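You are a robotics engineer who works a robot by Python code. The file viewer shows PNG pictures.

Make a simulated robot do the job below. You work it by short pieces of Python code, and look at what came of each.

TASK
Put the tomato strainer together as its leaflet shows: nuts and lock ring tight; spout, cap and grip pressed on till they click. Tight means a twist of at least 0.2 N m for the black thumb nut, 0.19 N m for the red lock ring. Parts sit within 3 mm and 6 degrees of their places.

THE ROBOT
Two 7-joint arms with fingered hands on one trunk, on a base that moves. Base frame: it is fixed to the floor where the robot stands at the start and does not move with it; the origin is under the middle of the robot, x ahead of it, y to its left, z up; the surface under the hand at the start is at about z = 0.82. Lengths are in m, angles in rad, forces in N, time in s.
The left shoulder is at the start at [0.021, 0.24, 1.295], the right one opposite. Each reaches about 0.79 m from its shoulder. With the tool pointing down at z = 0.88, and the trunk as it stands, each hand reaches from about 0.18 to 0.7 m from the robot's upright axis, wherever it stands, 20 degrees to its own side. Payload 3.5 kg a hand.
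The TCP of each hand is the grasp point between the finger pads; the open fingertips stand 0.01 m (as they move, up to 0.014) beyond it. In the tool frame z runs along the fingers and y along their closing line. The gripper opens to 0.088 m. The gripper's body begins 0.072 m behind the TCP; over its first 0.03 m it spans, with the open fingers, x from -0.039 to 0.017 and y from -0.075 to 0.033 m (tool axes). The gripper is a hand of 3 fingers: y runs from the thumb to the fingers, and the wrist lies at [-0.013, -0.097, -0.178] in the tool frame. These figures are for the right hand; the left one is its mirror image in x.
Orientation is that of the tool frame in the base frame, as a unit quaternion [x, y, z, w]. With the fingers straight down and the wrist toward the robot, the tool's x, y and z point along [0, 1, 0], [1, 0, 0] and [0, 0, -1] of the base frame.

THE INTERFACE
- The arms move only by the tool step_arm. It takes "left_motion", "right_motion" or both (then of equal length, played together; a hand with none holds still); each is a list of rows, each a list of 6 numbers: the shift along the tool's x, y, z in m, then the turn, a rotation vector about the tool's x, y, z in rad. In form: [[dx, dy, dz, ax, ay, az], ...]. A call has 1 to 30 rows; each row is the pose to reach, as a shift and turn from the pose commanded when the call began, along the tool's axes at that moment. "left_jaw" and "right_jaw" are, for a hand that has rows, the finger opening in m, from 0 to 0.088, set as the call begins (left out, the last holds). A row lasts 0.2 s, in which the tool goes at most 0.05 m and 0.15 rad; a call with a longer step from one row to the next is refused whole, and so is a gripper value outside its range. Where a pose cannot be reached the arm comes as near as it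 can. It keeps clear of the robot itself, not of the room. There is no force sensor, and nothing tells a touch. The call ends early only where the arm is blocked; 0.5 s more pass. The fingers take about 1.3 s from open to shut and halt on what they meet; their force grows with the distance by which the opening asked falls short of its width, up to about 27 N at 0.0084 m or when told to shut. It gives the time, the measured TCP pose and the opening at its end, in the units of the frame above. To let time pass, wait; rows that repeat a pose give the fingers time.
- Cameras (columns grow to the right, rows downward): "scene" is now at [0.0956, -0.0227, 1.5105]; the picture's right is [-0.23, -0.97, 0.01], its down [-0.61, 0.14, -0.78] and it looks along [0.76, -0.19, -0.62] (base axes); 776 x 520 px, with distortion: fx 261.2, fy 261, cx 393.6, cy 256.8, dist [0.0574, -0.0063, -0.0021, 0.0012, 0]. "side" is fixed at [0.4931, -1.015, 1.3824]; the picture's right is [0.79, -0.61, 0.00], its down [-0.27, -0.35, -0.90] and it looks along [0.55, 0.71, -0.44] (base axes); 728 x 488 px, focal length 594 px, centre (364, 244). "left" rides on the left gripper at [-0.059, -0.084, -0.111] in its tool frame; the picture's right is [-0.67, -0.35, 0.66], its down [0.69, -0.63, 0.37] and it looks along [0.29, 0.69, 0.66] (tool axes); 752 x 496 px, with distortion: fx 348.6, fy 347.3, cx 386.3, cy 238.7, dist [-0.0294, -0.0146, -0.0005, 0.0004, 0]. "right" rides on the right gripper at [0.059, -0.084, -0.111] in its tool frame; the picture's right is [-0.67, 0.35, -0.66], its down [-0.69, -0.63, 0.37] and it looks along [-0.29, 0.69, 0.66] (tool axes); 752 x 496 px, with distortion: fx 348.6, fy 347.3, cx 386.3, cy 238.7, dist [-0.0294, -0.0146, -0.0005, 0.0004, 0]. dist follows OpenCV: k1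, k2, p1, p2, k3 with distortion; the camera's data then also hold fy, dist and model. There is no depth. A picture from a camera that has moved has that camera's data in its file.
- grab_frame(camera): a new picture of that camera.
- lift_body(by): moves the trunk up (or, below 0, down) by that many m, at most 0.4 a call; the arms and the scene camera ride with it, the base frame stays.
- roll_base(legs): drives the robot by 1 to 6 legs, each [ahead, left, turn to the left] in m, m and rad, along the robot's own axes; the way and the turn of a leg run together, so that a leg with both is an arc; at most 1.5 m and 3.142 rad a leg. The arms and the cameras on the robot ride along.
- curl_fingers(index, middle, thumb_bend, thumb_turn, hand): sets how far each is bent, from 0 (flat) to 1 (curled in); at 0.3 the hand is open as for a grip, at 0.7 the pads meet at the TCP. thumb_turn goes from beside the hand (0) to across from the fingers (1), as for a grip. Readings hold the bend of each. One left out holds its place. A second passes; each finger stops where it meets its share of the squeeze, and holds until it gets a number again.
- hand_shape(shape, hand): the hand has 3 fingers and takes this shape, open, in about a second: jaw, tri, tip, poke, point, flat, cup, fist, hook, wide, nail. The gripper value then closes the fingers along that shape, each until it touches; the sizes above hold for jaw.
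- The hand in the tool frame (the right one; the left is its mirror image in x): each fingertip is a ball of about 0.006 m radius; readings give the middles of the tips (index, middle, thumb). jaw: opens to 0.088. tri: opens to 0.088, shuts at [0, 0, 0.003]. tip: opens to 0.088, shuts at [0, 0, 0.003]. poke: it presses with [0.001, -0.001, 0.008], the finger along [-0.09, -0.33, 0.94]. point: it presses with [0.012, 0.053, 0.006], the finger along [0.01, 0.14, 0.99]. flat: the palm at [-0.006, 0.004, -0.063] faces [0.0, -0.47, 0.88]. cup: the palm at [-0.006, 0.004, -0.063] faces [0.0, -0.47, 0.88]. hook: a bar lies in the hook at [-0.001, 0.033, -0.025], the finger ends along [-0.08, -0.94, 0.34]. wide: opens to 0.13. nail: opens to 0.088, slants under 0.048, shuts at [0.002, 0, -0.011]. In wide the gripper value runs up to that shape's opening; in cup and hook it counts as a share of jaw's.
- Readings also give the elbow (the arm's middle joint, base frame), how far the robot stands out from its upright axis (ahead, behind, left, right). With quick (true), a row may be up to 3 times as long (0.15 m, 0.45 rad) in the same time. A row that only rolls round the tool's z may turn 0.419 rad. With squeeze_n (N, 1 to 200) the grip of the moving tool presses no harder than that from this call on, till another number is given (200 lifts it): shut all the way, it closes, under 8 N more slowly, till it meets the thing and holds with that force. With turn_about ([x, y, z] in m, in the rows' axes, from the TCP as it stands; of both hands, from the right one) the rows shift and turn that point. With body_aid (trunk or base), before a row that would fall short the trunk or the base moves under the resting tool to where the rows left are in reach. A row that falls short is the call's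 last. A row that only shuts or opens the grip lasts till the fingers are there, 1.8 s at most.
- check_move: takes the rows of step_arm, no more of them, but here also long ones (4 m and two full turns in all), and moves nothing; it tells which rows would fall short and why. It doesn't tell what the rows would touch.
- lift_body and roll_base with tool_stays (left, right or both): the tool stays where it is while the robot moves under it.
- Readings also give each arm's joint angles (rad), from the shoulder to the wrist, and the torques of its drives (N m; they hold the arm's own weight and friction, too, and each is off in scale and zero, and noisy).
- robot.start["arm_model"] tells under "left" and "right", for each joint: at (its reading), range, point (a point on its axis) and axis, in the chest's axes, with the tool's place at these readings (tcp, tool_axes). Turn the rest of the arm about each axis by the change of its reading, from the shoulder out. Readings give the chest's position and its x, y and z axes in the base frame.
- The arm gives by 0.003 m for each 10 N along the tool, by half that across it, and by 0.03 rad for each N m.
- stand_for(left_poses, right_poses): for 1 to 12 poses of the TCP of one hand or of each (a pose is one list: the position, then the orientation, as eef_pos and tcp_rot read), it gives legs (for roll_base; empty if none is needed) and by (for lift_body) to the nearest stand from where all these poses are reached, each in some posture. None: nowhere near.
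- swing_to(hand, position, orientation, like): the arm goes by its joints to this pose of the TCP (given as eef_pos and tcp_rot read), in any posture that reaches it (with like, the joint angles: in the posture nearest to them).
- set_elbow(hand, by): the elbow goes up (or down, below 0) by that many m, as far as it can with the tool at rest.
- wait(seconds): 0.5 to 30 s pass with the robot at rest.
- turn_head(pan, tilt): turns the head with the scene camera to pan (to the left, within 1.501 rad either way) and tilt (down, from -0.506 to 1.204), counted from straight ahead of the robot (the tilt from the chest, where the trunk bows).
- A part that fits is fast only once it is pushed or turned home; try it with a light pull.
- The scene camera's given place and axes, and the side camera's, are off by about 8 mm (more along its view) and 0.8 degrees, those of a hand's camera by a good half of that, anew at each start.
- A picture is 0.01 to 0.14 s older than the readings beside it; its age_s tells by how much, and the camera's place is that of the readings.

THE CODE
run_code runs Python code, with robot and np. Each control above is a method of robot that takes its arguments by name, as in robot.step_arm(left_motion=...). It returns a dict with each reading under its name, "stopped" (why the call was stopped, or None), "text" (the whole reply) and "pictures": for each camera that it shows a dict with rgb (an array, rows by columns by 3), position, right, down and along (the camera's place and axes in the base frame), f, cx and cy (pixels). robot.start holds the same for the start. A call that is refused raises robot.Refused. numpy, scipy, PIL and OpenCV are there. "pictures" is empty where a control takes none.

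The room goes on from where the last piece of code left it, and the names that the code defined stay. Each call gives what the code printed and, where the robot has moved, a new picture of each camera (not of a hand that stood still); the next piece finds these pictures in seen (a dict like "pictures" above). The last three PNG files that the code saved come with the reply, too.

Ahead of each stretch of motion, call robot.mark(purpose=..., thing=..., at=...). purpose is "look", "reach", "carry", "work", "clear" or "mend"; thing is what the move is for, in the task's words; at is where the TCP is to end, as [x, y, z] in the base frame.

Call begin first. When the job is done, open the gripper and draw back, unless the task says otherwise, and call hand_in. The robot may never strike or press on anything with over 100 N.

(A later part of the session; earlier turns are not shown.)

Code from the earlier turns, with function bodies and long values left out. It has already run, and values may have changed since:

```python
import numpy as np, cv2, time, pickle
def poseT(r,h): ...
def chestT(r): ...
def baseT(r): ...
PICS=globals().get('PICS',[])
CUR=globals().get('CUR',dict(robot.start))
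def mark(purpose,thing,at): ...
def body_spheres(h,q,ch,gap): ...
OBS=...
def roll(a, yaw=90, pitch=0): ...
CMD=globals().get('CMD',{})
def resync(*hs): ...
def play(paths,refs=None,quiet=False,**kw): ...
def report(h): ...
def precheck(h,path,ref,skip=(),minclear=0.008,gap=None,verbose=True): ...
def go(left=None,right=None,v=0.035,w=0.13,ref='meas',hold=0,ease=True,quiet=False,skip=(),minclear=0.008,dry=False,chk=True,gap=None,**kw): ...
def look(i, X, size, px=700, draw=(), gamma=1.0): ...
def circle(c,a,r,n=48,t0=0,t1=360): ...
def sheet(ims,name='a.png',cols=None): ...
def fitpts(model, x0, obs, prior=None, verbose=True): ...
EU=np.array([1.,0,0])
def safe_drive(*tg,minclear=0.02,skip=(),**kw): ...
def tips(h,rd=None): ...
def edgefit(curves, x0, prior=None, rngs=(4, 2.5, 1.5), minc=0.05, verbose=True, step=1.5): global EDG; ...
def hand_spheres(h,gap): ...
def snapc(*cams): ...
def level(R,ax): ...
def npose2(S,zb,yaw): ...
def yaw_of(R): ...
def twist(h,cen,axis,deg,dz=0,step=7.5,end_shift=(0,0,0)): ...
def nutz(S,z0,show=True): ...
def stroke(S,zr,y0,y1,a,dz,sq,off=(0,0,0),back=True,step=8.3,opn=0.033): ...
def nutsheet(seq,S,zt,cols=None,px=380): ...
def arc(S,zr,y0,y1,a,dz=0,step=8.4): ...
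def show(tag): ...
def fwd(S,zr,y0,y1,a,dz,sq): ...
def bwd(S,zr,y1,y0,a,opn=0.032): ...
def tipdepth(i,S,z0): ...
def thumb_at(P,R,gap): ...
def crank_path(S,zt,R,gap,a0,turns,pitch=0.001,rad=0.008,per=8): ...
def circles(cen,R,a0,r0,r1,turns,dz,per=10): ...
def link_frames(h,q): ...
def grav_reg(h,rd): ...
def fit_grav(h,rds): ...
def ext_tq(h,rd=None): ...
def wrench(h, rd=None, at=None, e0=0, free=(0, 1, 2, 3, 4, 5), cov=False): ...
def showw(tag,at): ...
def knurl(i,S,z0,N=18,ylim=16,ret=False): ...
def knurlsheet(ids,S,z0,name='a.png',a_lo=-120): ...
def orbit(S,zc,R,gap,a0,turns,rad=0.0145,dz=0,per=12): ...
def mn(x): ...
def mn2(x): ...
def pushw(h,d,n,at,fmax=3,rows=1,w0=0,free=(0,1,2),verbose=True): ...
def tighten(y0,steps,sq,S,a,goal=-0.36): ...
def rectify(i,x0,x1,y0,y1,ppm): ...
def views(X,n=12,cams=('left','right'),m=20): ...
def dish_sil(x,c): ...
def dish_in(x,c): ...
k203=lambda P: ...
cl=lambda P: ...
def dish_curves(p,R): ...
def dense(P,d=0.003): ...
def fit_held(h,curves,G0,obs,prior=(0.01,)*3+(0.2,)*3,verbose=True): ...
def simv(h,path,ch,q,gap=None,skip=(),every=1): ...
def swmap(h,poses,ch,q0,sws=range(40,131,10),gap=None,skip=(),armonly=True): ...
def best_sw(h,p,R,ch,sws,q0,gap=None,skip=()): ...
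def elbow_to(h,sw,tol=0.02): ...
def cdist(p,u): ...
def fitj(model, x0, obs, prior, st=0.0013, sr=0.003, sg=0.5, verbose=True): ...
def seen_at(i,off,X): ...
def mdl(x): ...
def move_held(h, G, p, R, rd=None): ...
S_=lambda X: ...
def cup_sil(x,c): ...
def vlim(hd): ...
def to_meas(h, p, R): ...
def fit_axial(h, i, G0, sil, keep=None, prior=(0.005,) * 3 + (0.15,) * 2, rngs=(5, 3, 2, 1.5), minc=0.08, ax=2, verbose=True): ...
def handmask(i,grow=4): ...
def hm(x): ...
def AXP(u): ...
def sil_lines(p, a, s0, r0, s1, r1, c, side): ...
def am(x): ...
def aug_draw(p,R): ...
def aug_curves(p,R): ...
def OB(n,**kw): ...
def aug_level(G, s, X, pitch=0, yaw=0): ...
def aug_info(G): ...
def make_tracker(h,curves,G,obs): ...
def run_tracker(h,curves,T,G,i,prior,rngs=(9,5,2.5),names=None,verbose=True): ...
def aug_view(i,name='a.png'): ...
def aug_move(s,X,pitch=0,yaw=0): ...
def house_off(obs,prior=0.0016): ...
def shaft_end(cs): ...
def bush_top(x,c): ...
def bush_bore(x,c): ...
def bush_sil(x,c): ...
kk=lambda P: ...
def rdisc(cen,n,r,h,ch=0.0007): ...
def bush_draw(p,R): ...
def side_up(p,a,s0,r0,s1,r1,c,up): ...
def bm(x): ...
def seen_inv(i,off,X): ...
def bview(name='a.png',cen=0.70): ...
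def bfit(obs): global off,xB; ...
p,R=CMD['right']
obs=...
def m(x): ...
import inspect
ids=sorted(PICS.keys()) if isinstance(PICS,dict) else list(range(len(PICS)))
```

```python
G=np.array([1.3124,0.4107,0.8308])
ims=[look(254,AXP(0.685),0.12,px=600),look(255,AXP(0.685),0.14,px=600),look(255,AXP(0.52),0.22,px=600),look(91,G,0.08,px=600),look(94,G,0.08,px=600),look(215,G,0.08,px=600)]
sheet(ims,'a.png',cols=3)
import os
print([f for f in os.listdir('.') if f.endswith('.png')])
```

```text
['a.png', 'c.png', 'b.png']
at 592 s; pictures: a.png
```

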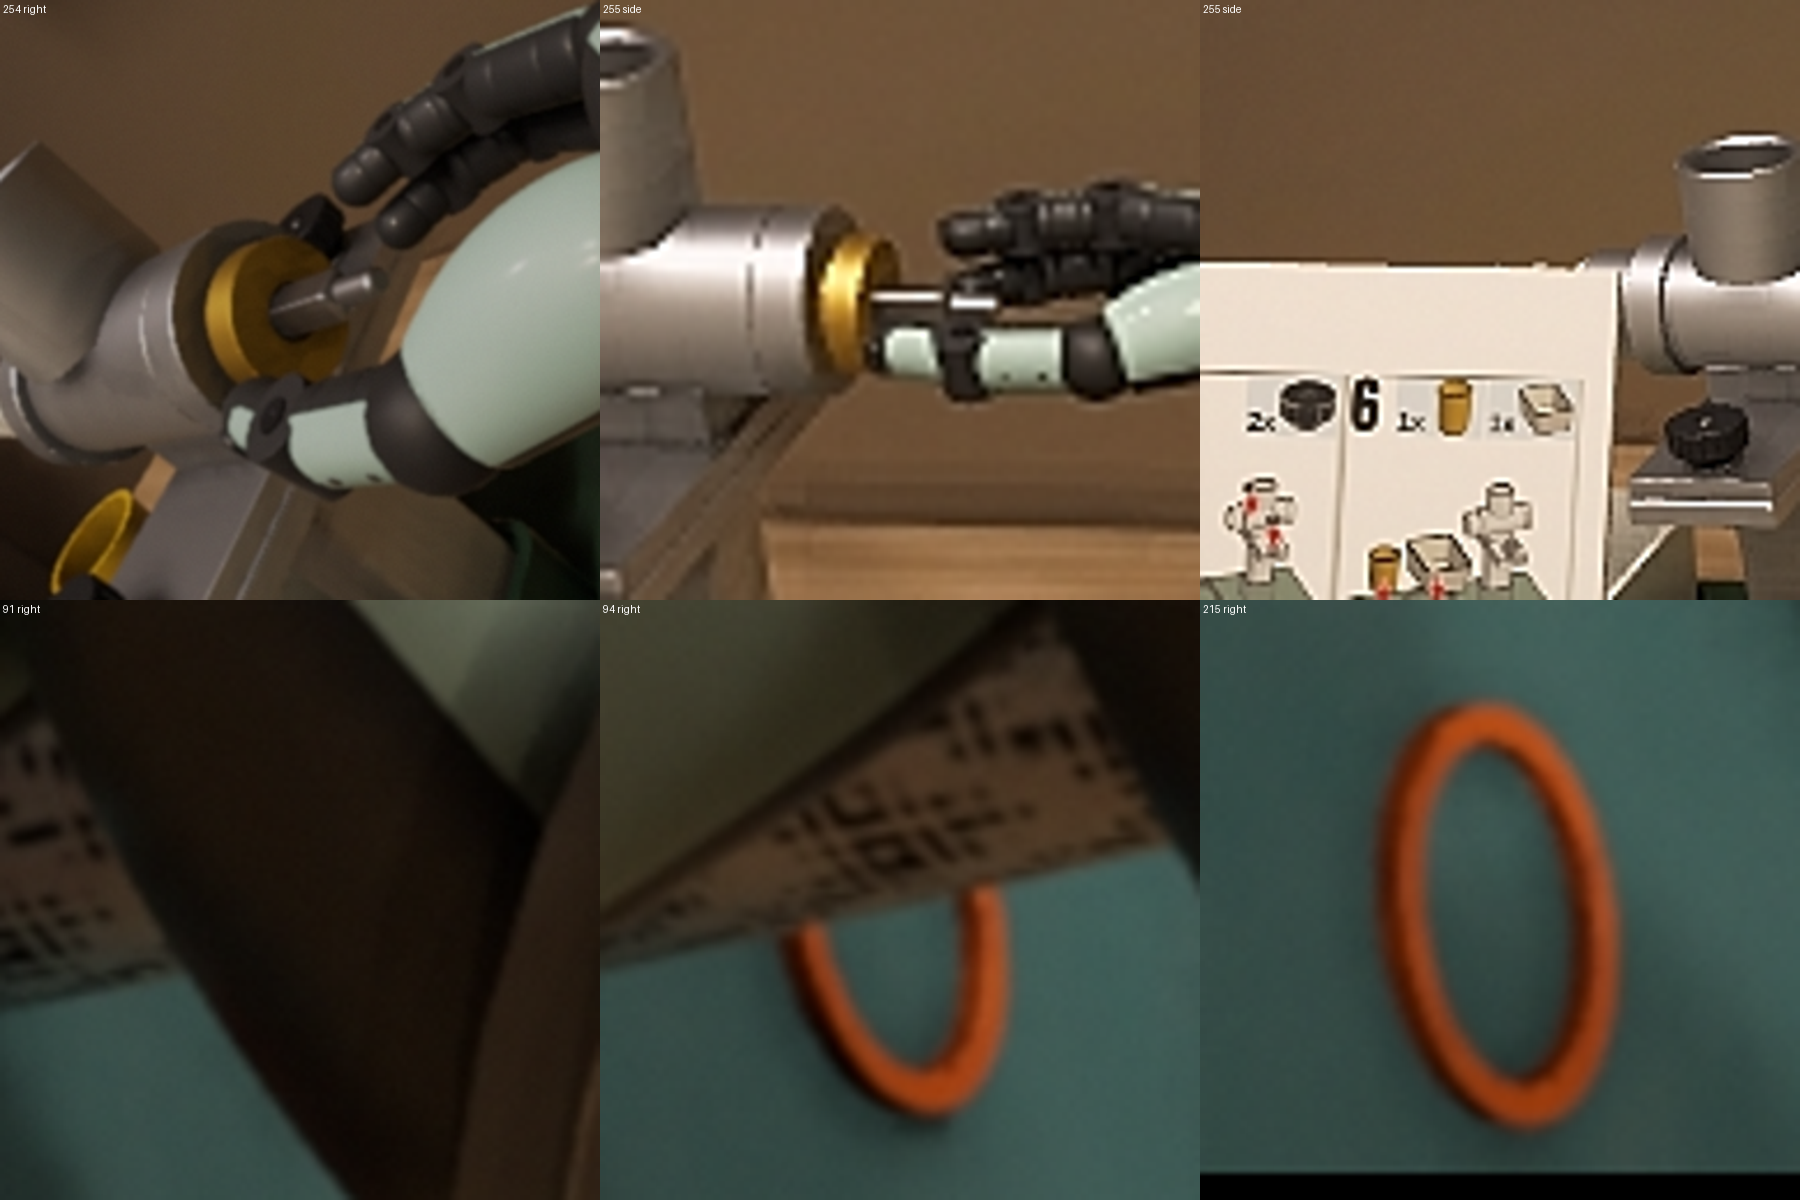

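```python
mark('work','bushing',np.array([0.687,0.4455,0.990]))
p,R=poseT(CUR,'right')
w0=wrench('right',free=(0,1,2))
print(w0[:3].round(1))
pc,Rc=CMD['right']
print(pc.round(4))
play({'right':[(pc,Rc),(pc,Rc),(pc-0.001*EU,Rc),(pc-0.002*EU,Rc)]},right_jaw=0.017)
w0=wrench('right',free=(0,1,2)); print(w0[:3].round(1), tips('right'))
```

```text
[-0.9  0.7  0.3]
[0.6999 0.4449 0.9905]
right t 593.6 [0.6907 0.4448 0.988 ] dp [-7.2 -0.1 -2.5] dr [-2. -9.  2.] gap 0.0183 elb [1.082 0.195 1.097] q [0.1  0.26 0.56 1.01 0.12 0.39 1.44] chz 1.380
[-1.4  1.3 -0.1] [[0.6877 0.4589 0.9932]
 [0.6875 0.4592 0.9781]
 [0.689  0.4309 0.9887]]
at 594 s; pictures: scene, right, side
```

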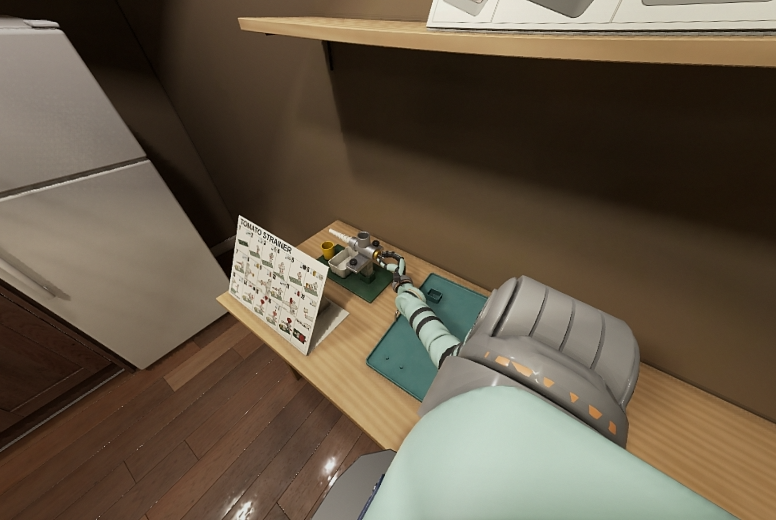

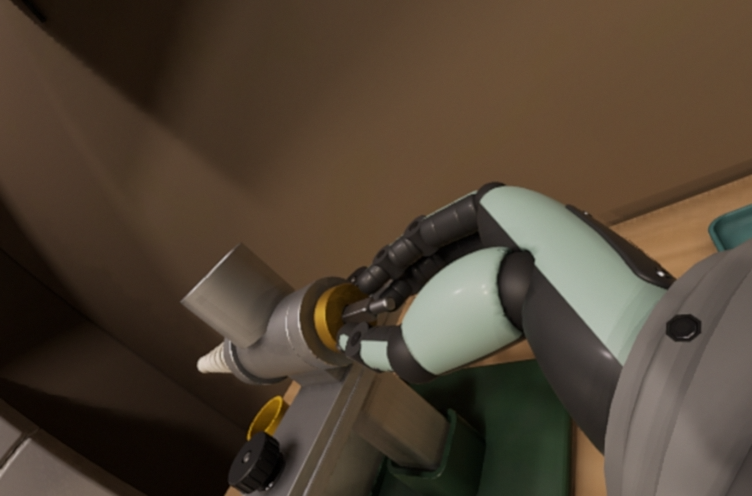

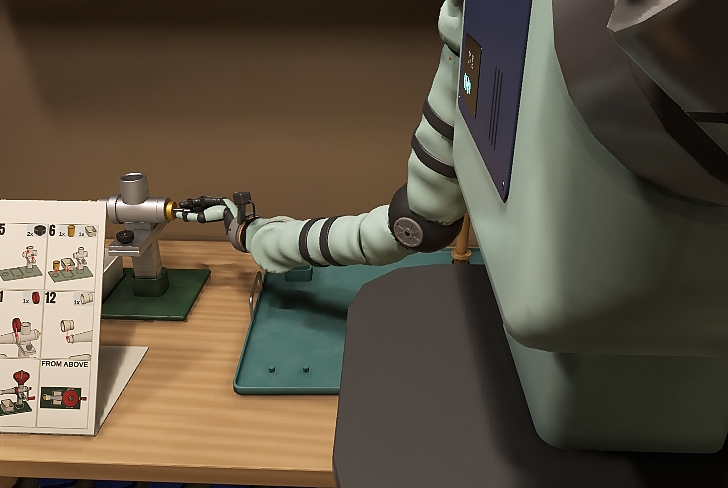

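```python
resync('right')
r=pushw('right',-0.0012*EU,4,None,fmax=2.8,rows=1,w0=w0)
c=snapc('right','side')
ids=sorted(PICS.keys()) if isinstance(PICS,dict) else list(range(len(PICS)))
i1,i2=ids[-2:]
sheet([look(i1,AXP(0.678),0.07,px=700),look(i2,AXP(0.678),0.09,px=700)],'a.png')
```

```text
Traceback (most recent call last):
  File "code270", line 2, in <module>
    r=pushw('right',-0.0012*EU,4,None,fmax=2.8,rows=1,w0=w0)
  File "code160", line 8, in pushw
    f=wrench(h,None,at,free=free)[:3]-w0
      ~~~~~~~~~~~~~~~~~~~~~~~~~~~~~~~^~~
ValueError: operands could not be broadcast together with shapes (3,) (6,)
at 594 s; pictures: scene, side
```

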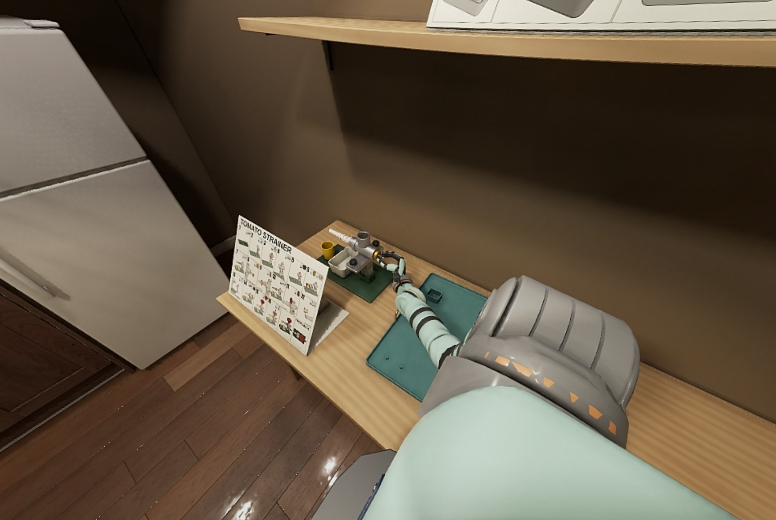

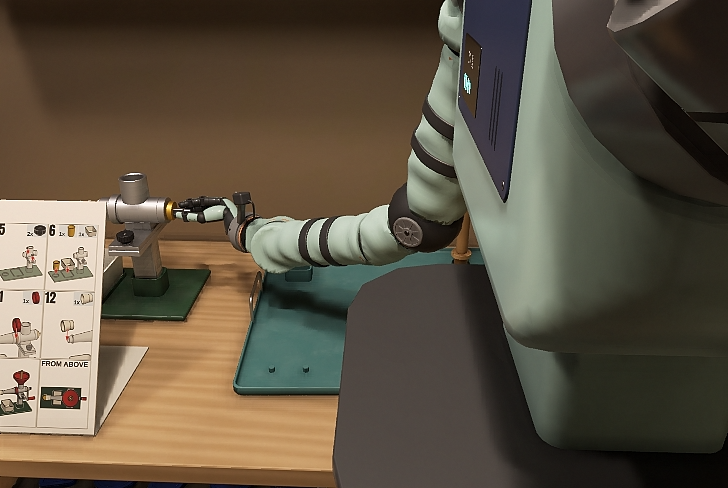

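```python
w0=w0[:3]
print(wrench('right',free=(0,1,2))[:3]-w0)
r=pushw('right',-0.0012*EU,3,None,fmax=2.8,rows=1,w0=w0)
c=snapc('right','side')
def lastid(n=1):
    ids=sorted(PICS.keys()) if isinstance(PICS,dict) else list(range(len(PICS)))
    return ids[-n:] if n>1 else ids[-1]
i1,i2=lastid(2)
sheet([look(i1,AXP(0.678),0.07,px=700),look(i2,AXP(0.678),0.09,px=700)],'a.png')
```

```text
[ 1.5679 -1.2217  0.2227]
0 moved [0. 0. 0.] F [ 1.1 -1.   0.2] gap 0.0184
1 moved [-0.3  0.4  0.3] F [-0.1 -0.3 -0.2] gap 0.0184
2 moved [0.4 1.1 0.7] F [ 0.9 -0.9  0.2] gap 0.0184
pics [('right', 257), ('side', 258)]
at 595 s; pictures: scene, side, a.png
```

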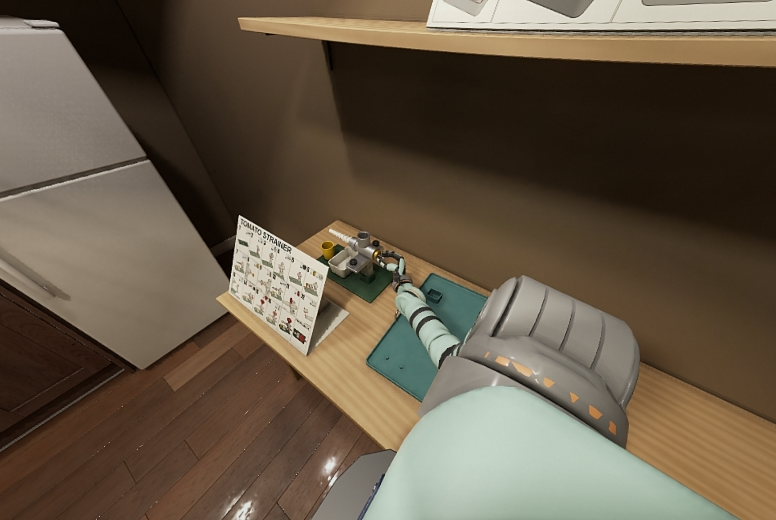

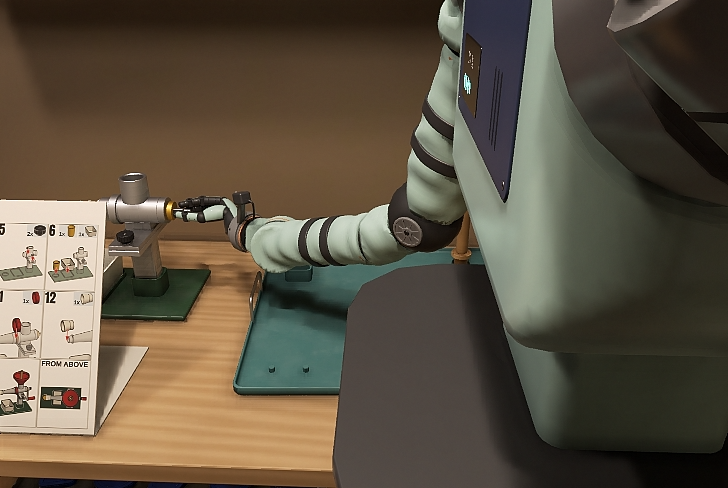

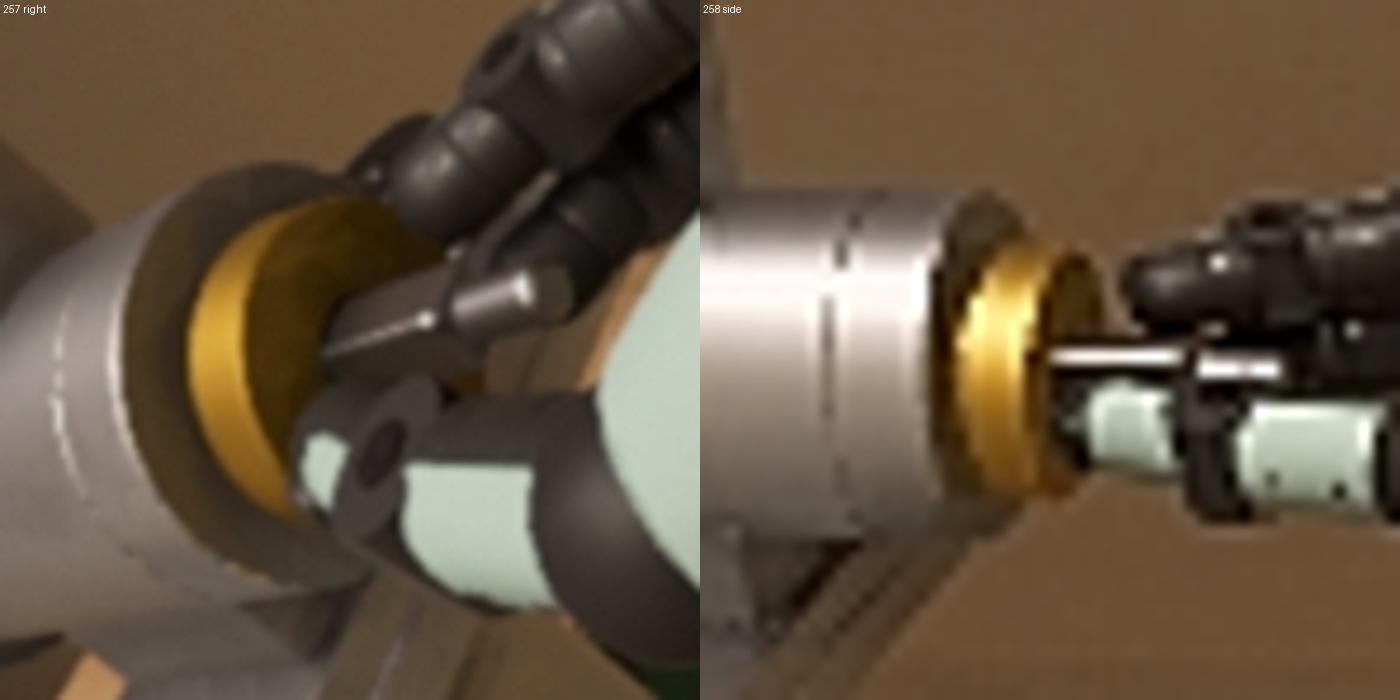

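```python
import dis
report('right')
print(CMD['right'][0].round(4))
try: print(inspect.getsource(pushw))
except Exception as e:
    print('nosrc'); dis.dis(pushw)
print(CUR.get('text','')[:600])
```

```text
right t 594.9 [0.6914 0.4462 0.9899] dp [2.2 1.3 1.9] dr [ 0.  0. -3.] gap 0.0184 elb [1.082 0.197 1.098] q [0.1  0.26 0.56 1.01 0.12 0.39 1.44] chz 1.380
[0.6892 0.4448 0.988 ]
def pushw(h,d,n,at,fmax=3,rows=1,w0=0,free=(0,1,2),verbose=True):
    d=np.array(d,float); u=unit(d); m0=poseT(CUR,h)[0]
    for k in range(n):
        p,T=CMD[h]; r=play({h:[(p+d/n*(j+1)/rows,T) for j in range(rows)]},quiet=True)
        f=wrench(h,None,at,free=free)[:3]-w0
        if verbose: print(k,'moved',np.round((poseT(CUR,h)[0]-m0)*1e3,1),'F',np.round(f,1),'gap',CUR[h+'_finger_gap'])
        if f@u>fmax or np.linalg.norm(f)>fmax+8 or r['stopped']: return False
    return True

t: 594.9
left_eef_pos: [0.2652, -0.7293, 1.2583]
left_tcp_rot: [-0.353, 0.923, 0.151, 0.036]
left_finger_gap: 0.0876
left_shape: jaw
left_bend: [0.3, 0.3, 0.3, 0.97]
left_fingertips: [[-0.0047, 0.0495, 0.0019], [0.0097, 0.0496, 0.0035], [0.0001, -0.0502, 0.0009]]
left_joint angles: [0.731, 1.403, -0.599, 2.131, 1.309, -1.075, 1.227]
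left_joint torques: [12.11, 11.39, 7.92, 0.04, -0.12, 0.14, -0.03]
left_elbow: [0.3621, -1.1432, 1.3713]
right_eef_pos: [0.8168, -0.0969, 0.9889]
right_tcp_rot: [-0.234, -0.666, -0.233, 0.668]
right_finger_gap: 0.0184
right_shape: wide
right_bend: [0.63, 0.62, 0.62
at 595 s; pictures: none, as the robot has not moved
```

```python
r=pushw('right',-0.0045*EU,3,None,fmax=2.8,rows=1,w0=np.array([-0.5,0.5,0.1]))
c=snapc('right','side')
i1,i2=lastid(2)
sheet([look(i1,AXP(0.678),0.07,px=700),look(i2,AXP(0.678),0.09,px=700)],'a.png')
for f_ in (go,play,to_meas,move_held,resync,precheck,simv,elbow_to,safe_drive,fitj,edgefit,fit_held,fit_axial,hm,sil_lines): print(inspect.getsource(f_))
```

```text
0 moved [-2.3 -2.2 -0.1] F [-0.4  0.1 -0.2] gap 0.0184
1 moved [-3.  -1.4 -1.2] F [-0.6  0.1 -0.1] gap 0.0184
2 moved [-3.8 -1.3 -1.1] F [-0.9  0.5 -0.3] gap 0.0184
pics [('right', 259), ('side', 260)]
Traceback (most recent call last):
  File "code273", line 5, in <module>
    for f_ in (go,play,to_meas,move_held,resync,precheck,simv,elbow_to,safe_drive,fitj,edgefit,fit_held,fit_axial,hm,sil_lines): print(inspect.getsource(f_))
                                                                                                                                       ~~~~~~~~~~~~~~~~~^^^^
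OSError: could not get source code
at 596 s; pictures: scene, right, side, a.png
```

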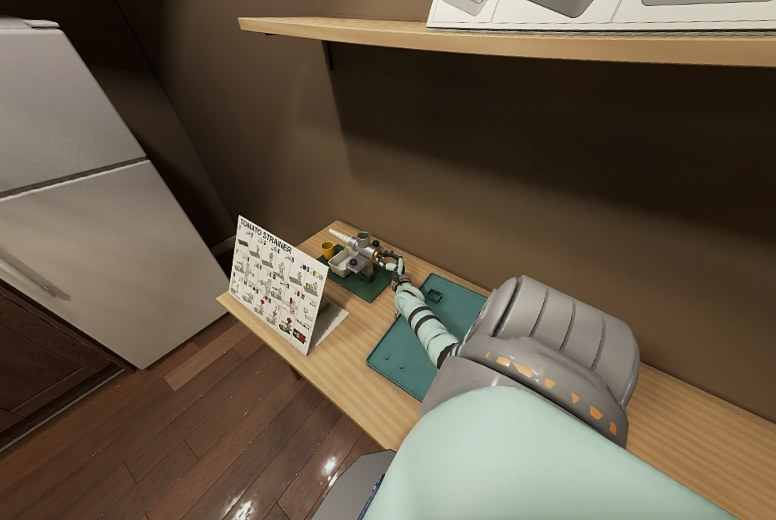

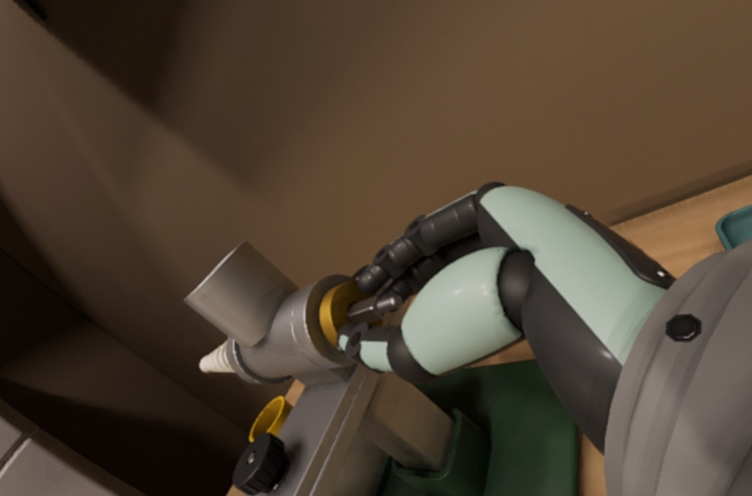

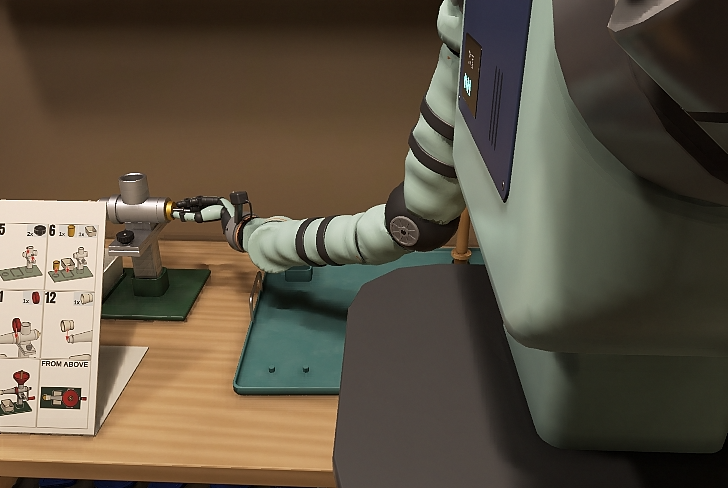

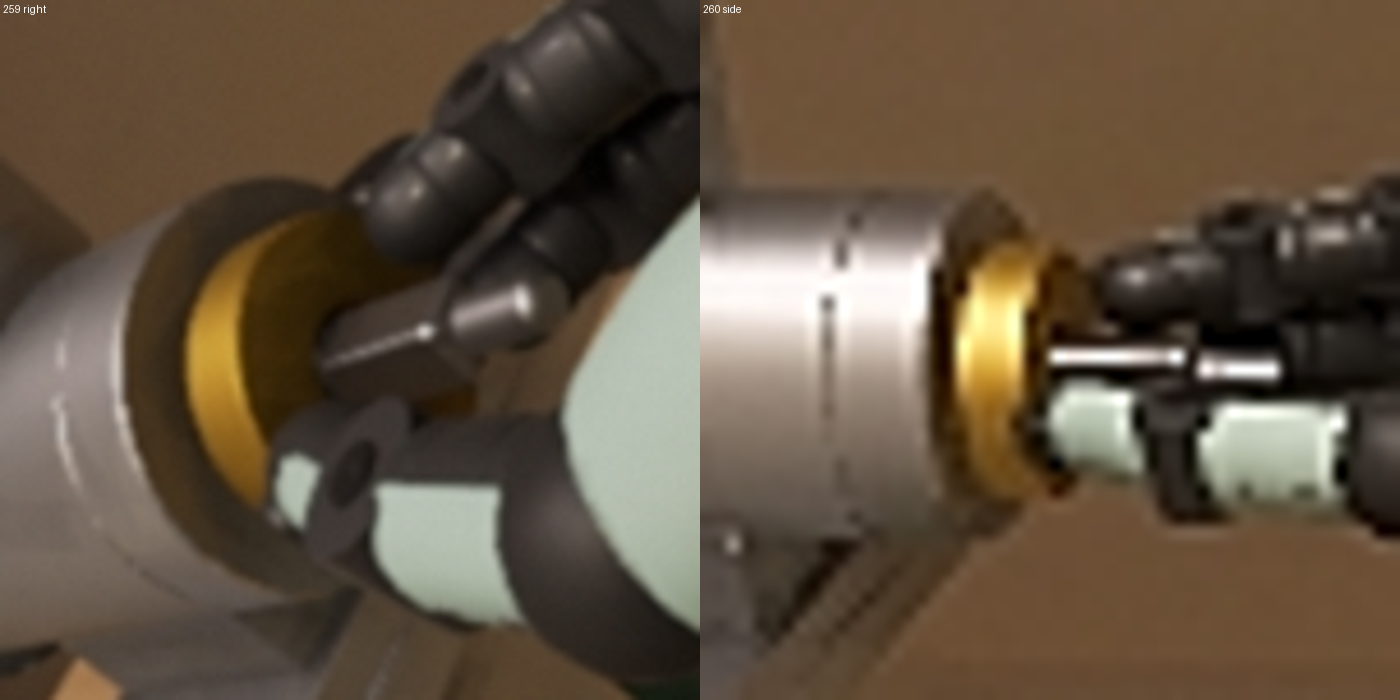

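```python
r=pushw('right',-0.0036*EU,3,None,fmax=2.6,rows=1,w0=np.array([-0.5,0.5,0.1]))
c=snapc('right','side')
i1,i2=lastid(2)
sheet([look(i1,AXP(0.678),0.07,px=700),look(i2,AXP(0.678),0.09,px=700)],'a.png')
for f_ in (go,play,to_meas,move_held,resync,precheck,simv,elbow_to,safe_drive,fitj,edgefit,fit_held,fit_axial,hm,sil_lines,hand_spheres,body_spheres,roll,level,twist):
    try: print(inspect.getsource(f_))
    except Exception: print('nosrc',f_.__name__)
```

```text
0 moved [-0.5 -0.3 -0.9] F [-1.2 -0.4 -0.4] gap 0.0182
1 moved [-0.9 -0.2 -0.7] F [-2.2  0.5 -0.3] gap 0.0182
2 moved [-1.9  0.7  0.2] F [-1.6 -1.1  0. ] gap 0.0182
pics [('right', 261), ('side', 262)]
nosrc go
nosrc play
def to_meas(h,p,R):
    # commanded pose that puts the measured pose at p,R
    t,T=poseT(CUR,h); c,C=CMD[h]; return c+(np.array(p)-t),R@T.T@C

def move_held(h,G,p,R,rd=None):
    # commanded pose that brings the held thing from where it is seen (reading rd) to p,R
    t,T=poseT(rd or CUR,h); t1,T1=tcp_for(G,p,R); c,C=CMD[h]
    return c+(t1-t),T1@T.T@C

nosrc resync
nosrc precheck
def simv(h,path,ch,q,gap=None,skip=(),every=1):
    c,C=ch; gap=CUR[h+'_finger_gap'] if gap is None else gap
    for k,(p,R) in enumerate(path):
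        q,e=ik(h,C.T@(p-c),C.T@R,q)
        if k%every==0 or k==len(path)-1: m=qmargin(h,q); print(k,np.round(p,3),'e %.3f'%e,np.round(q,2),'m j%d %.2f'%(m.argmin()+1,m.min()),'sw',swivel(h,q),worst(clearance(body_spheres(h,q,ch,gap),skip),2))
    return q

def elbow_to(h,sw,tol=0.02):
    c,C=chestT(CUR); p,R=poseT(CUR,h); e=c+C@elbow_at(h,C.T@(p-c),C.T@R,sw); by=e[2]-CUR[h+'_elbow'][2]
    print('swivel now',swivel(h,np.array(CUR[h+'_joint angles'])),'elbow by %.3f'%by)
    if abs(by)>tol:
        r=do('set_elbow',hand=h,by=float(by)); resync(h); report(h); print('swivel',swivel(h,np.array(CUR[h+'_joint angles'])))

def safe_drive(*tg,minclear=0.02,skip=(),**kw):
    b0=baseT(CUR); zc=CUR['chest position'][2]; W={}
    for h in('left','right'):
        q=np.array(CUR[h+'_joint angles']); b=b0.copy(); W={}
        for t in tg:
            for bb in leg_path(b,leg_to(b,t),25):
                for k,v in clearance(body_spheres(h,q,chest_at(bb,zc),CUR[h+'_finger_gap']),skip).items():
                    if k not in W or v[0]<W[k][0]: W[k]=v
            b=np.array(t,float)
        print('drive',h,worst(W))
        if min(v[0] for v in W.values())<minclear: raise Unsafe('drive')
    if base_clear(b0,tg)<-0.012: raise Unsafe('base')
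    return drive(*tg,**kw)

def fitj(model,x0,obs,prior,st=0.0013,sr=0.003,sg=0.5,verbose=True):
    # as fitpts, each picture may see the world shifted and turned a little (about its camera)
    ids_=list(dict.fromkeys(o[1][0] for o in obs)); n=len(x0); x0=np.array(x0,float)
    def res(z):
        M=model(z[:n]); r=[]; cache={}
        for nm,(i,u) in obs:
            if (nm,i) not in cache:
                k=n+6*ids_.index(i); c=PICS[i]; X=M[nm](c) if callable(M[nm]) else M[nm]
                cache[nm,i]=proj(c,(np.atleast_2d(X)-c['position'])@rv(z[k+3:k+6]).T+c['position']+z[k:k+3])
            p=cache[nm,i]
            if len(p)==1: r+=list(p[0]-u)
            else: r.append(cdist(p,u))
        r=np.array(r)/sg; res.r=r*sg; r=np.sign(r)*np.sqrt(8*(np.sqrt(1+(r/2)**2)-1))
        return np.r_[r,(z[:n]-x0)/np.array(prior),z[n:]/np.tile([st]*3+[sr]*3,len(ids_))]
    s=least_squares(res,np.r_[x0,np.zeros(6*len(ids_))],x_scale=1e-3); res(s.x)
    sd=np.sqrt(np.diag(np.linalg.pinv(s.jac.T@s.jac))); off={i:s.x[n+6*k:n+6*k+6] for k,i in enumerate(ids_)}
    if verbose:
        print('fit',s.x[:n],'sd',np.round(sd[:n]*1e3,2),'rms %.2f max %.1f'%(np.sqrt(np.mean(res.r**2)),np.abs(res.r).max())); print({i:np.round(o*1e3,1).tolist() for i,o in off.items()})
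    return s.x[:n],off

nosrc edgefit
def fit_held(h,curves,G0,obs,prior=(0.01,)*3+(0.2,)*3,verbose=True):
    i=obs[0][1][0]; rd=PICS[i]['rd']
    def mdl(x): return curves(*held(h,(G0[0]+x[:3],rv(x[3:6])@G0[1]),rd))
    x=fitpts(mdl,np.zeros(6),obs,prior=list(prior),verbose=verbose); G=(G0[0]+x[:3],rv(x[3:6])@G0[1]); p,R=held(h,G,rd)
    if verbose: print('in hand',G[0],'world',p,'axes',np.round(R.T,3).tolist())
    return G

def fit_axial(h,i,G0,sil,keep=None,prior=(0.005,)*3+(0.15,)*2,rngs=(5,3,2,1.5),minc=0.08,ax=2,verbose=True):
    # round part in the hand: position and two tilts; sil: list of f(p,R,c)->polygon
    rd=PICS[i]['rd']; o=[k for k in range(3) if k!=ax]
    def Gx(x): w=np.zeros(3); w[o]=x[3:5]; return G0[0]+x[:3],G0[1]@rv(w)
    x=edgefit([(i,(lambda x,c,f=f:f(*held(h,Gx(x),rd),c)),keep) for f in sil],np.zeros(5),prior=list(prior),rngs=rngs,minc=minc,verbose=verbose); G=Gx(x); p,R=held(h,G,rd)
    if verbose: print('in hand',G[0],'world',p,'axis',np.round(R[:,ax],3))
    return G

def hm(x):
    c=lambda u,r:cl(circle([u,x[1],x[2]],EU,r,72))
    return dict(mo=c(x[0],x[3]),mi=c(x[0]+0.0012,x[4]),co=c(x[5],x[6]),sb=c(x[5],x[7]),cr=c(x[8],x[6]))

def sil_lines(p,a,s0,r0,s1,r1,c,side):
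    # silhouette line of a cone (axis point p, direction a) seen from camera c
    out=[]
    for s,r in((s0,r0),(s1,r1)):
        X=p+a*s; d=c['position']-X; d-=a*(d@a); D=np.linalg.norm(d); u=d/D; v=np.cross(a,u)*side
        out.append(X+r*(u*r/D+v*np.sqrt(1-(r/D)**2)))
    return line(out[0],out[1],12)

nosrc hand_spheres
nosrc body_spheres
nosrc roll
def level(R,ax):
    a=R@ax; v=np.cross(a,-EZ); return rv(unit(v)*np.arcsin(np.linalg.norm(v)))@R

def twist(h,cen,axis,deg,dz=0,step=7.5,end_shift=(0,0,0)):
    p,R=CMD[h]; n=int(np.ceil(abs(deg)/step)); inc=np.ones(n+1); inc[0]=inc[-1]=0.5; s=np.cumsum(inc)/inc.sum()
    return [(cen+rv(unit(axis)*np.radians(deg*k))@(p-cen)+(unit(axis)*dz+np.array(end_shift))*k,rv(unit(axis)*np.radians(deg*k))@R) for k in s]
at 598 s; pictures: scene, side, a.png
```

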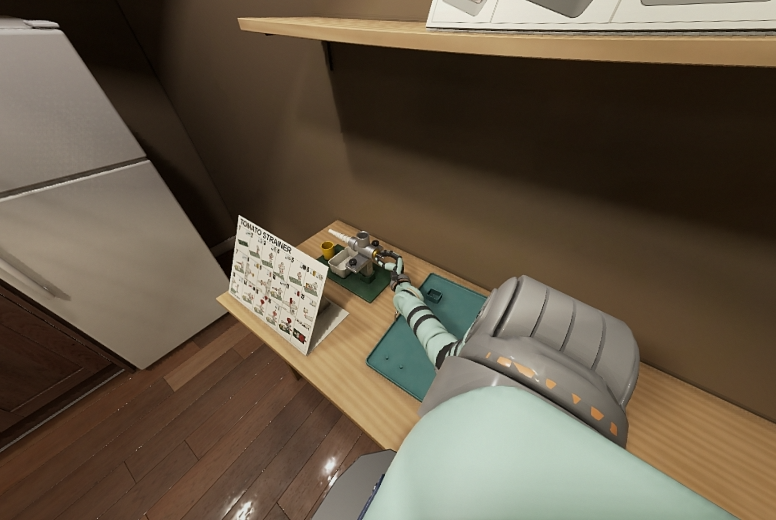

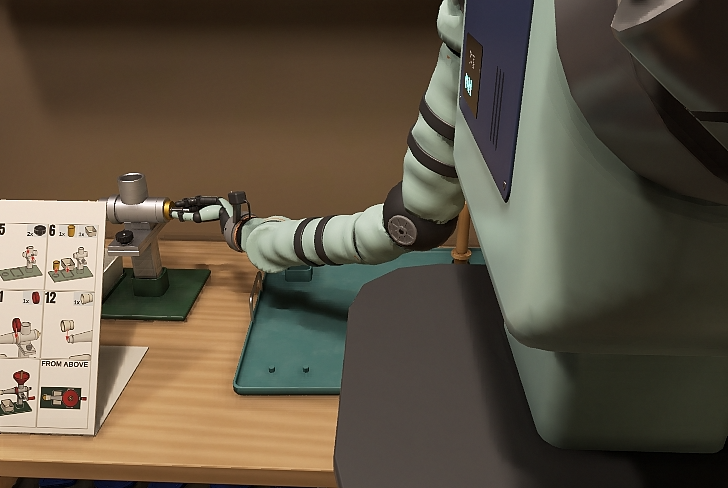

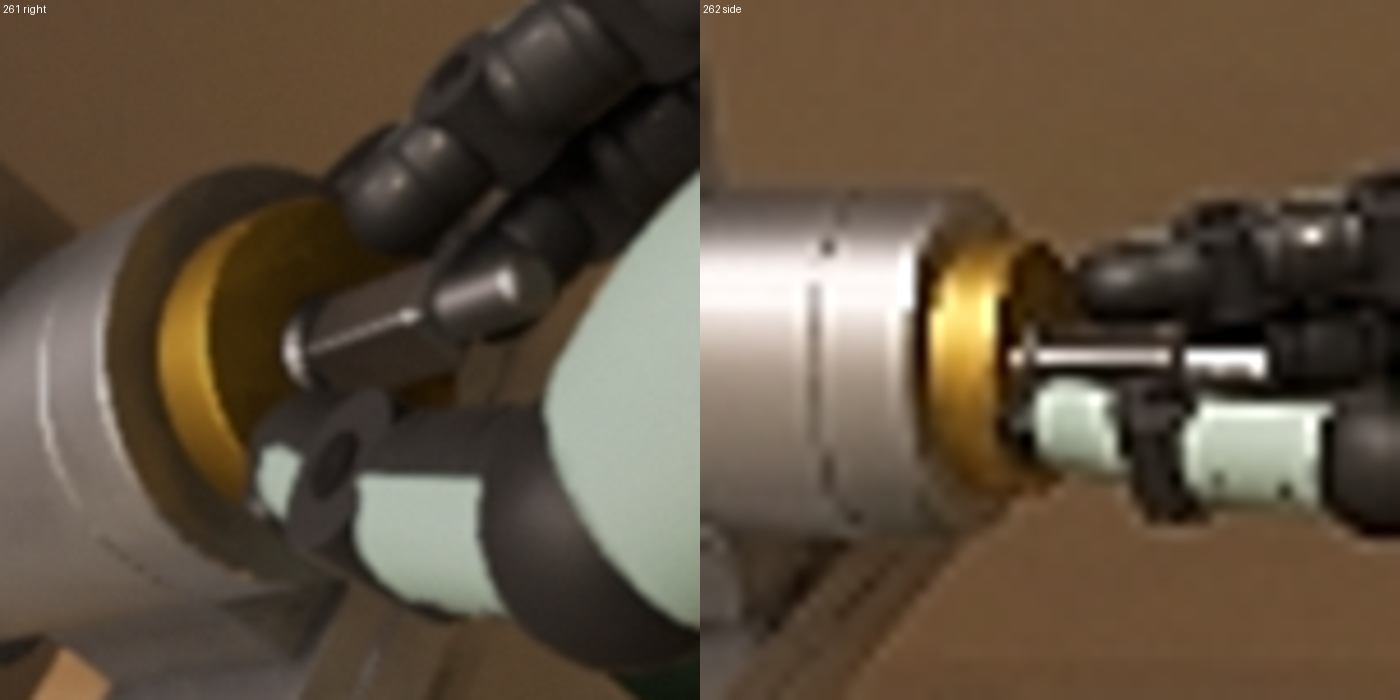

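```python
seenshape={}
for i in (sorted(PICS.keys()) if isinstance(PICS,dict) else range(len(PICS))):
    c=PICS[i]
    if c is None or 'rd' not in c or c['rd'] is None: continue
    rd=c['rd']
    if 'right_shape' not in rd: continue
    k=(rd['right_shape'],round(rd['right_finger_gap'],3))
    if k not in seenshape and c['cam']=='right': seenshape[k]=(i,rd['right_fingertips'],rd['right_bend'])
for k in sorted(seenshape): print(k,seenshape[k])
L=np.array([1.2503,0.2524,0.84]); S=np.array([1.3334,0.2931,0.89])
print(views(L)); print(views(S))
```

```text
('jaw', 0.011) (171, [[0.0045, 0.0075, 0.0021], [-0.0098, 0.0122, 0.0033], [0.0083, 0.0023, -0.003]], [0.71, 0.64, 0.75, 0.97])
('jaw', 0.015) (169, [[0.0059, 0.0108, 0.003], [-0.0105, 0.0155, 0.0041], [-0.0036, -0.0158, 0.002]], [0.66, 0.61, 0.61, 1.0])
('jaw', 0.016) (167, [[0.0042, 0.0112, 0.0028], [-0.0092, 0.0128, 0.0032], [0.0035, -0.0153, 0.0017]], [0.66, 0.63, 0.6, 0.99])
('jaw', 0.017) (146, [[0.0045, 0.0115, 0.0038], [-0.0095, 0.0137, 0.0029], [0.0007, -0.0175, 0.0013]], [0.64, 0.62, 0.6, 1.0])
('jaw', 0.018) (136, [[0.0052, 0.0125, 0.0026], [-0.0089, 0.0139, 0.0027], [-0.0001, -0.0171, 0.0023]], [0.64, 0.63, 0.6, 1.0])
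('jaw', 0.019) (135, [[0.0059, 0.0147, 0.0027], [-0.0091, 0.0153, 0.0033], [-0.0001, -0.0171, 0.0023]], [0.63, 0.63, 0.6, 1.0])
('jaw', 0.02) (139, [[0.0047, 0.0125, 0.0029], [-0.0089, 0.0139, 0.0027], [-0.0001, -0.017, 0.0014]], [0.65, 0.63, 0.6, 1.0])
('jaw', 0.021) (140, [[0.0047, 0.0125, 0.0029], [-0.0068, 0.0147, 0.0027], [0.0005, -0.0159, 0.0022]], [0.65, 0.63, 0.6, 1.0])
('jaw', 0.022) (30, [[0.0046, 0.0177, 0.0031], [-0.0072, 0.0217, 0.0032], [-0.008, -0.0182, 0.0029]], [0.59, 0.56, 0.6, 1.0])
('jaw', 0.023) (26, [[0.0067, 0.0179, 0.0034], [-0.0095, 0.0202, 0.003], [0.001, -0.0188, 0.0019]], [0.58, 0.58, 0.57, 1.0])
('jaw', 0.029) (25, [[0.0044, 0.0188, 0.0041], [-0.0095, 0.0202, 0.003], [-0.0003, -0.0205, 0.0013]], [0.58, 0.57, 0.56, 1.0])
('jaw', 0.03) (51, [[0.0062, 0.0193, 0.0024], [-0.0095, 0.025, 0.0036], [-0.0004, -0.0237, 0.0026]], [0.58, 0.53, 0.55, 1.0])
('jaw', 0.031) (145, [[0.0048, 0.0207, 0.0035], [-0.0102, 0.0228, 0.0027], [0.0002, -0.0235, 0.0031]], [0.55, 0.54, 0.57, 1.0])
('jaw', 0.032) (50, [[0.0057, 0.023, 0.0027], [-0.0098, 0.0238, 0.0033], [0.0007, -0.0238, 0.0024]], [0.55, 0.53, 0.55, 1.0])
('jaw', 0.033) (142, [[0.0046, 0.0216, 0.0042], [-0.0095, 0.0218, 0.0031], [0.0, -0.0224, 0.0018]], [0.55, 0.55, 0.55, 1.0])
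('jaw', 0.034) (67, [[0.0043, 0.0202, 0.0027], [-0.0086, 0.0254, 0.0043], [0.0009, -0.0254, 0.002]], [0.56, 0.53, 0.55, 1.0])
('jaw', 0.035) (196, [[0.0053, 0.0225, 0.0041], [-0.0098, 0.0224, 0.0022], [-0.0005, -0.0253, 0.002]], [0.54, 0.54, 0.53, 1.0])
('jaw', 0.037) (134, [[0.0048, 0.0243, 0.0042], [-0.0084, 0.0227, 0.0036], [0.0002, -0.0262, 0.0029]], [0.53, 0.55, 0.53, 1.0])
('jaw', 0.038) (172, [[0.0043, 0.0247, 0.0029], [-0.0086, 0.0239, 0.0029], [0.0, -0.0246, 0.0019]], [0.54, 0.54, 0.52, 1.0])
('jaw', 0.039) (156, [[0.0053, 0.0261, 0.0033], [-0.0087, 0.026, 0.0043], [-0.0008, -0.0259, 0.0036]], [0.52, 0.52, 0.54, 1.0])
('jaw', 0.04) (155, [[0.0053, 0.0261, 0.0033], [-0.0087, 0.026, 0.0043], [-0.0004, -0.0267, 0.0022]], [0.52, 0.52, 0.51, 1.0])
('jaw', 0.06) (43, [[0.0048, 0.036, 0.0029], [-0.0098, 0.0361, 0.003], [-0.0008, -0.0373, 0.0031]], [0.43, 0.43, 0.42, 0.99])
('jaw', 0.061) (23, [[0.0056, 0.0363, 0.0037], [-0.0088, 0.0353, 0.0036], [-0.0002, -0.036, 0.0025]], [0.42, 0.42, 0.43, 0.99])
('jaw', 0.068) (49, [[0.0052, 0.0403, 0.0027], [-0.0092, 0.0404, 0.0024], [-0.0003, -0.0401, 0.0022]], [0.39, 0.39, 0.39, 0.99])
('jaw', 0.069) (83, [[0.005, 0.0408, 0.0024], [-0.0088, 0.0409, 0.0036], [-0.0004, -0.0422, 0.0011]], [0.38, 0.38, 0.38, 0.99])
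('jaw', 0.07) (16, [[0.0046, 0.0409, 0.004], [-0.0097, 0.0419, 0.003], [0.0006, -0.0417, 0.0024]], [0.38, 0.38, 0.39, 0.98])
('jaw', 0.071) (183, [[0.0051, 0.0408, 0.0029], [-0.0089, 0.0413, 0.0037], [0.001, -0.0457, 0.0021]], [0.38, 0.38, 0.37, 0.97])
('jaw', 0.072) (15, [[0.0048, 0.0403, 0.0055], [-0.0097, 0.0419, 0.003], [0.0006, -0.0407, 0.0019]], [0.36, 0.38, 0.39, 0.98])
('jaw', 0.083) (133, [[0.0048, 0.0488, 0.0038], [-0.0087, 0.0431, 0.004], [0.0009, -0.0482, 0.0019]], [0.32, 0.36, 0.31, 0.97])
('jaw', 0.088) (3, [[0.0049, 0.0491, 0.002], [-0.0085, 0.05, 0.0033], [0.0001, -0.0496, 0.0007]], [0.3, 0.3, 0.3, 0.97])
('nail', 0.0) (107, [[0.0044, 0.0046, -0.0101], [-0.007, -0.0035, -0.0407], [0.0012, -0.0067, -0.0107]], [0.76, 0.93, 0.55, 1.0])
('nail', 0.012) (128, [[0.0021, 0.0119, -0.0098], [-0.0084, -0.0021, -0.0493], [0.0017, -0.015, -0.0102]], [0.73, 1.0, 0.5, 1.0])
('nail', 0.013) (93, [[0.0031, 0.0113, -0.0106], [-0.007, -0.0023, -0.0458], [0.0016, -0.0149, -0.0117]], [0.73, 0.98, 0.5, 1.0])
('nail', 0.014) (123, [[0.0032, 0.0119, -0.011], [-0.0075, -0.0036, -0.0449], [0.0019, -0.0143, -0.0119]], [0.73, 0.98, 0.5, 1.0])
('nail', 0.015) (106, [[0.0021, 0.0114, -0.0115], [-0.0071, -0.0018, -0.0481], [0.0013, -0.015, -0.0108]], [0.73, 1.0, 0.5, 1.0])
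('nail', 0.02) (92, [[0.0021, 0.0139, -0.0115], [-0.0067, -0.0028, -0.0391], [0.0018, -0.016, -0.0127]], [0.72, 0.93, 0.5, 1.0])
('nail', 0.027) (120, [[0.0012, 0.0204, -0.0102], [-0.0077, -0.0031, -0.0393], [0.0011, -0.0201, -0.0115]], [0.68, 0.93, 0.5, 1.0])
('nail', 0.028) (102, [[0.0015, 0.0197, -0.0104], [-0.0073, -0.0029, -0.0404], [0.0018, -0.021, -0.0107]], [0.68, 0.93, 0.48, 1.0])
('nail', 0.029) (89, [[0.001, 0.0209, -0.0115], [-0.0067, -0.0028, -0.0391], [0.0011, -0.0211, -0.0103]], [0.68, 0.93, 0.5, 1.0])
('nail', 0.03) (132, [[0.0006, 0.0208, -0.011], [-0.0072, -0.0025, -0.04], [0.0006, -0.0216, -0.0124]], [0.67, 0.93, 0.47, 1.0])
('nail', 0.088) (87, [[0.0012, 0.0498, 0.0018], [-0.0078, -0.0027, -0.0401], [0.0001, -0.05, 0.0015]], [0.3, 0.93, 0.3, 0.97])
('wide', 0.018) (257, [[0.0052, 0.0141, 0.0027], [-0.0099, 0.0145, 0.0029], [0.0007, -0.0139, 0.0019]], [0.63, 0.62, 0.62, 1.0])
('wide', 0.023) (232, [[0.0043, 0.0161, 0.0021], [-0.0097, 0.0179, 0.0034], [0.0, -0.02, 0.0028]], [0.61, 0.6, 0.59, 1.0])
('wide', 0.024) (224, [[0.0036, 0.0166, 0.0027], [-0.0089, 0.0187, 0.0032], [-0.0011, -0.0197, 0.0031]], [0.6, 0.59, 0.58, 1.0])
('wide', 0.025) (221, [[0.0057, 0.0163, 0.0033], [-0.0092, 0.0192, 0.0035], [0.0003, -0.02, 0.0036]], [0.6, 0.58, 0.58, 1.0])
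('wide', 0.026) (220, [[0.0052, 0.0179, 0.0028], [-0.0092, 0.0192, 0.0035], [-0.0008, -0.0204, 0.0018]], [0.59, 0.57, 0.58, 1.0])
('wide', 0.043) (215, [[0.0045, 0.0276, 0.0031], [-0.0091, 0.0282, 0.0026], [0.0001, -0.0279, 0.0016]], [0.5, 0.5, 0.5, 1.0])
('wide', 0.054) (239, [[0.0049, 0.0325, 0.0037], [-0.0085, 0.0315, 0.0029], [0.0, -0.0318, 0.0032]], [0.46, 0.46, 0.46, 1.0])
('wide', 0.055) (237, [[0.0042, 0.0332, 0.0042], [-0.0093, 0.0333, 0.0033], [-0.0002, -0.034, 0.0036]], [0.45, 0.46, 0.45, 1.0])
('wide', 0.057) (219, [[0.0043, 0.034, 0.0029], [-0.0091, 0.034, 0.0037], [-0.0002, -0.0351, 0.0031]], [0.45, 0.44, 0.44, 0.99])
('wide', 0.072) (214, [[0.0055, 0.0429, 0.0026], [-0.0093, 0.0427, 0.0035], [-0.0002, -0.0437, 0.0021]], [0.36, 0.37, 0.38, 0.98])
('wide', 0.073) (218, [[0.0049, 0.0416, 0.0028], [-0.0088, 0.042, 0.0044], [0.0, -0.0429, 0.0018]], [0.37, 0.37, 0.37, 0.99])
('wide', 0.078) (207, [[0.005, 0.0449, 0.0035], [-0.0091, 0.0438, 0.0039], [-0.0011, -0.0489, 0.0022]], [0.34, 0.36, 0.34, 0.98])
('wide', 0.08) (211, [[0.0042, 0.047, 0.0038], [-0.0103, 0.0443, 0.0035], [-0.0029, -0.0481, 0.0015]], [0.32, 0.35, 0.34, 0.99])
('wide', 0.082) (208, [[0.006, 0.0458, 0.0028], [-0.0094, 0.0428, 0.0043], [-0.0022, -0.0506, 0.0005]], [0.32, 0.36, 0.32, 0.98])
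('wide', 0.084) (204, [[0.0052, 0.0477, 0.0033], [-0.0087, 0.0437, 0.0029], [-0.0002, -0.05, 0.0014]], [0.31, 0.36, 0.34, 0.97])
('wide', 0.085) (205, [[0.0046, 0.0474, 0.0029], [-0.0095, 0.0444, 0.0041], [0.0006, -0.0497, 0.0022]], [0.32, 0.35, 0.33, 0.97])
('wide', 0.088) (212, [[0.0042, 0.0478, 0.0027], [-0.0101, 0.0478, 0.0039], [-0.0022, -0.0526, -0.0002]], [0.31, 0.32, 0.36, 0.96])
('wide', 0.128) (203, [[0.0055, 0.0695, -0.0113], [-0.0099, 0.0715, -0.0099], [0.0005, -0.0704, -0.0109]], [0.13, 0.16, 0.0, 1.0])
[(1655, 91, 'r', 28, 145), (1467, 89, 'r', 37, 145), (954, 87, 'r', 59, 145), (446, 15, 'r', 20, 23), (395, 209, 'r', 9, -19), (362, 3, 'r', 21, 8)]
[91, 89, 87, 15, 209, 3]
[(2051, 91, 'r', 17, 115), (1901, 93, 'r', 26, 115), (1768, 94, 'r', 34, 114), (1124, 87, 'r', 58, 116), (396, 13, 'r', 12, 23), (370, 211, 'r', 6, -15), (338, 3, 'r', 16, 10)]
[91, 93, 94, 87, 13, 211, 3]
at 598 s; pictures: none, as the robot has not moved
```

```python
ims=[look(87,G,0.08,px=480,gamma=0.7),look(91,L,0.09,px=480,gamma=0.7),look(89,L,0.09,px=480,gamma=0.7),look(87,L,0.09,px=480,gamma=0.7),
look(87,S,0.17,px=480,gamma=0.7),look(91,S,0.17,px=480,gamma=0.7),look(15,L,0.1,px=480,gamma=0.7),look(13,S,0.17,px=480,gamma=0.7)]
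sheet(ims,'a.png',cols=4)
from PIL import Image
im=Image.fromarray(PICS[87]['rgb']); im=im.resize((1504,992),Image.LANCZOS); im=Image.fromarray((255*(np.array(im)/255.)**0.7).astype(np.uint8)); im.save('b.png')
```

```text
at 598 s; pictures: a.png, b.png
```

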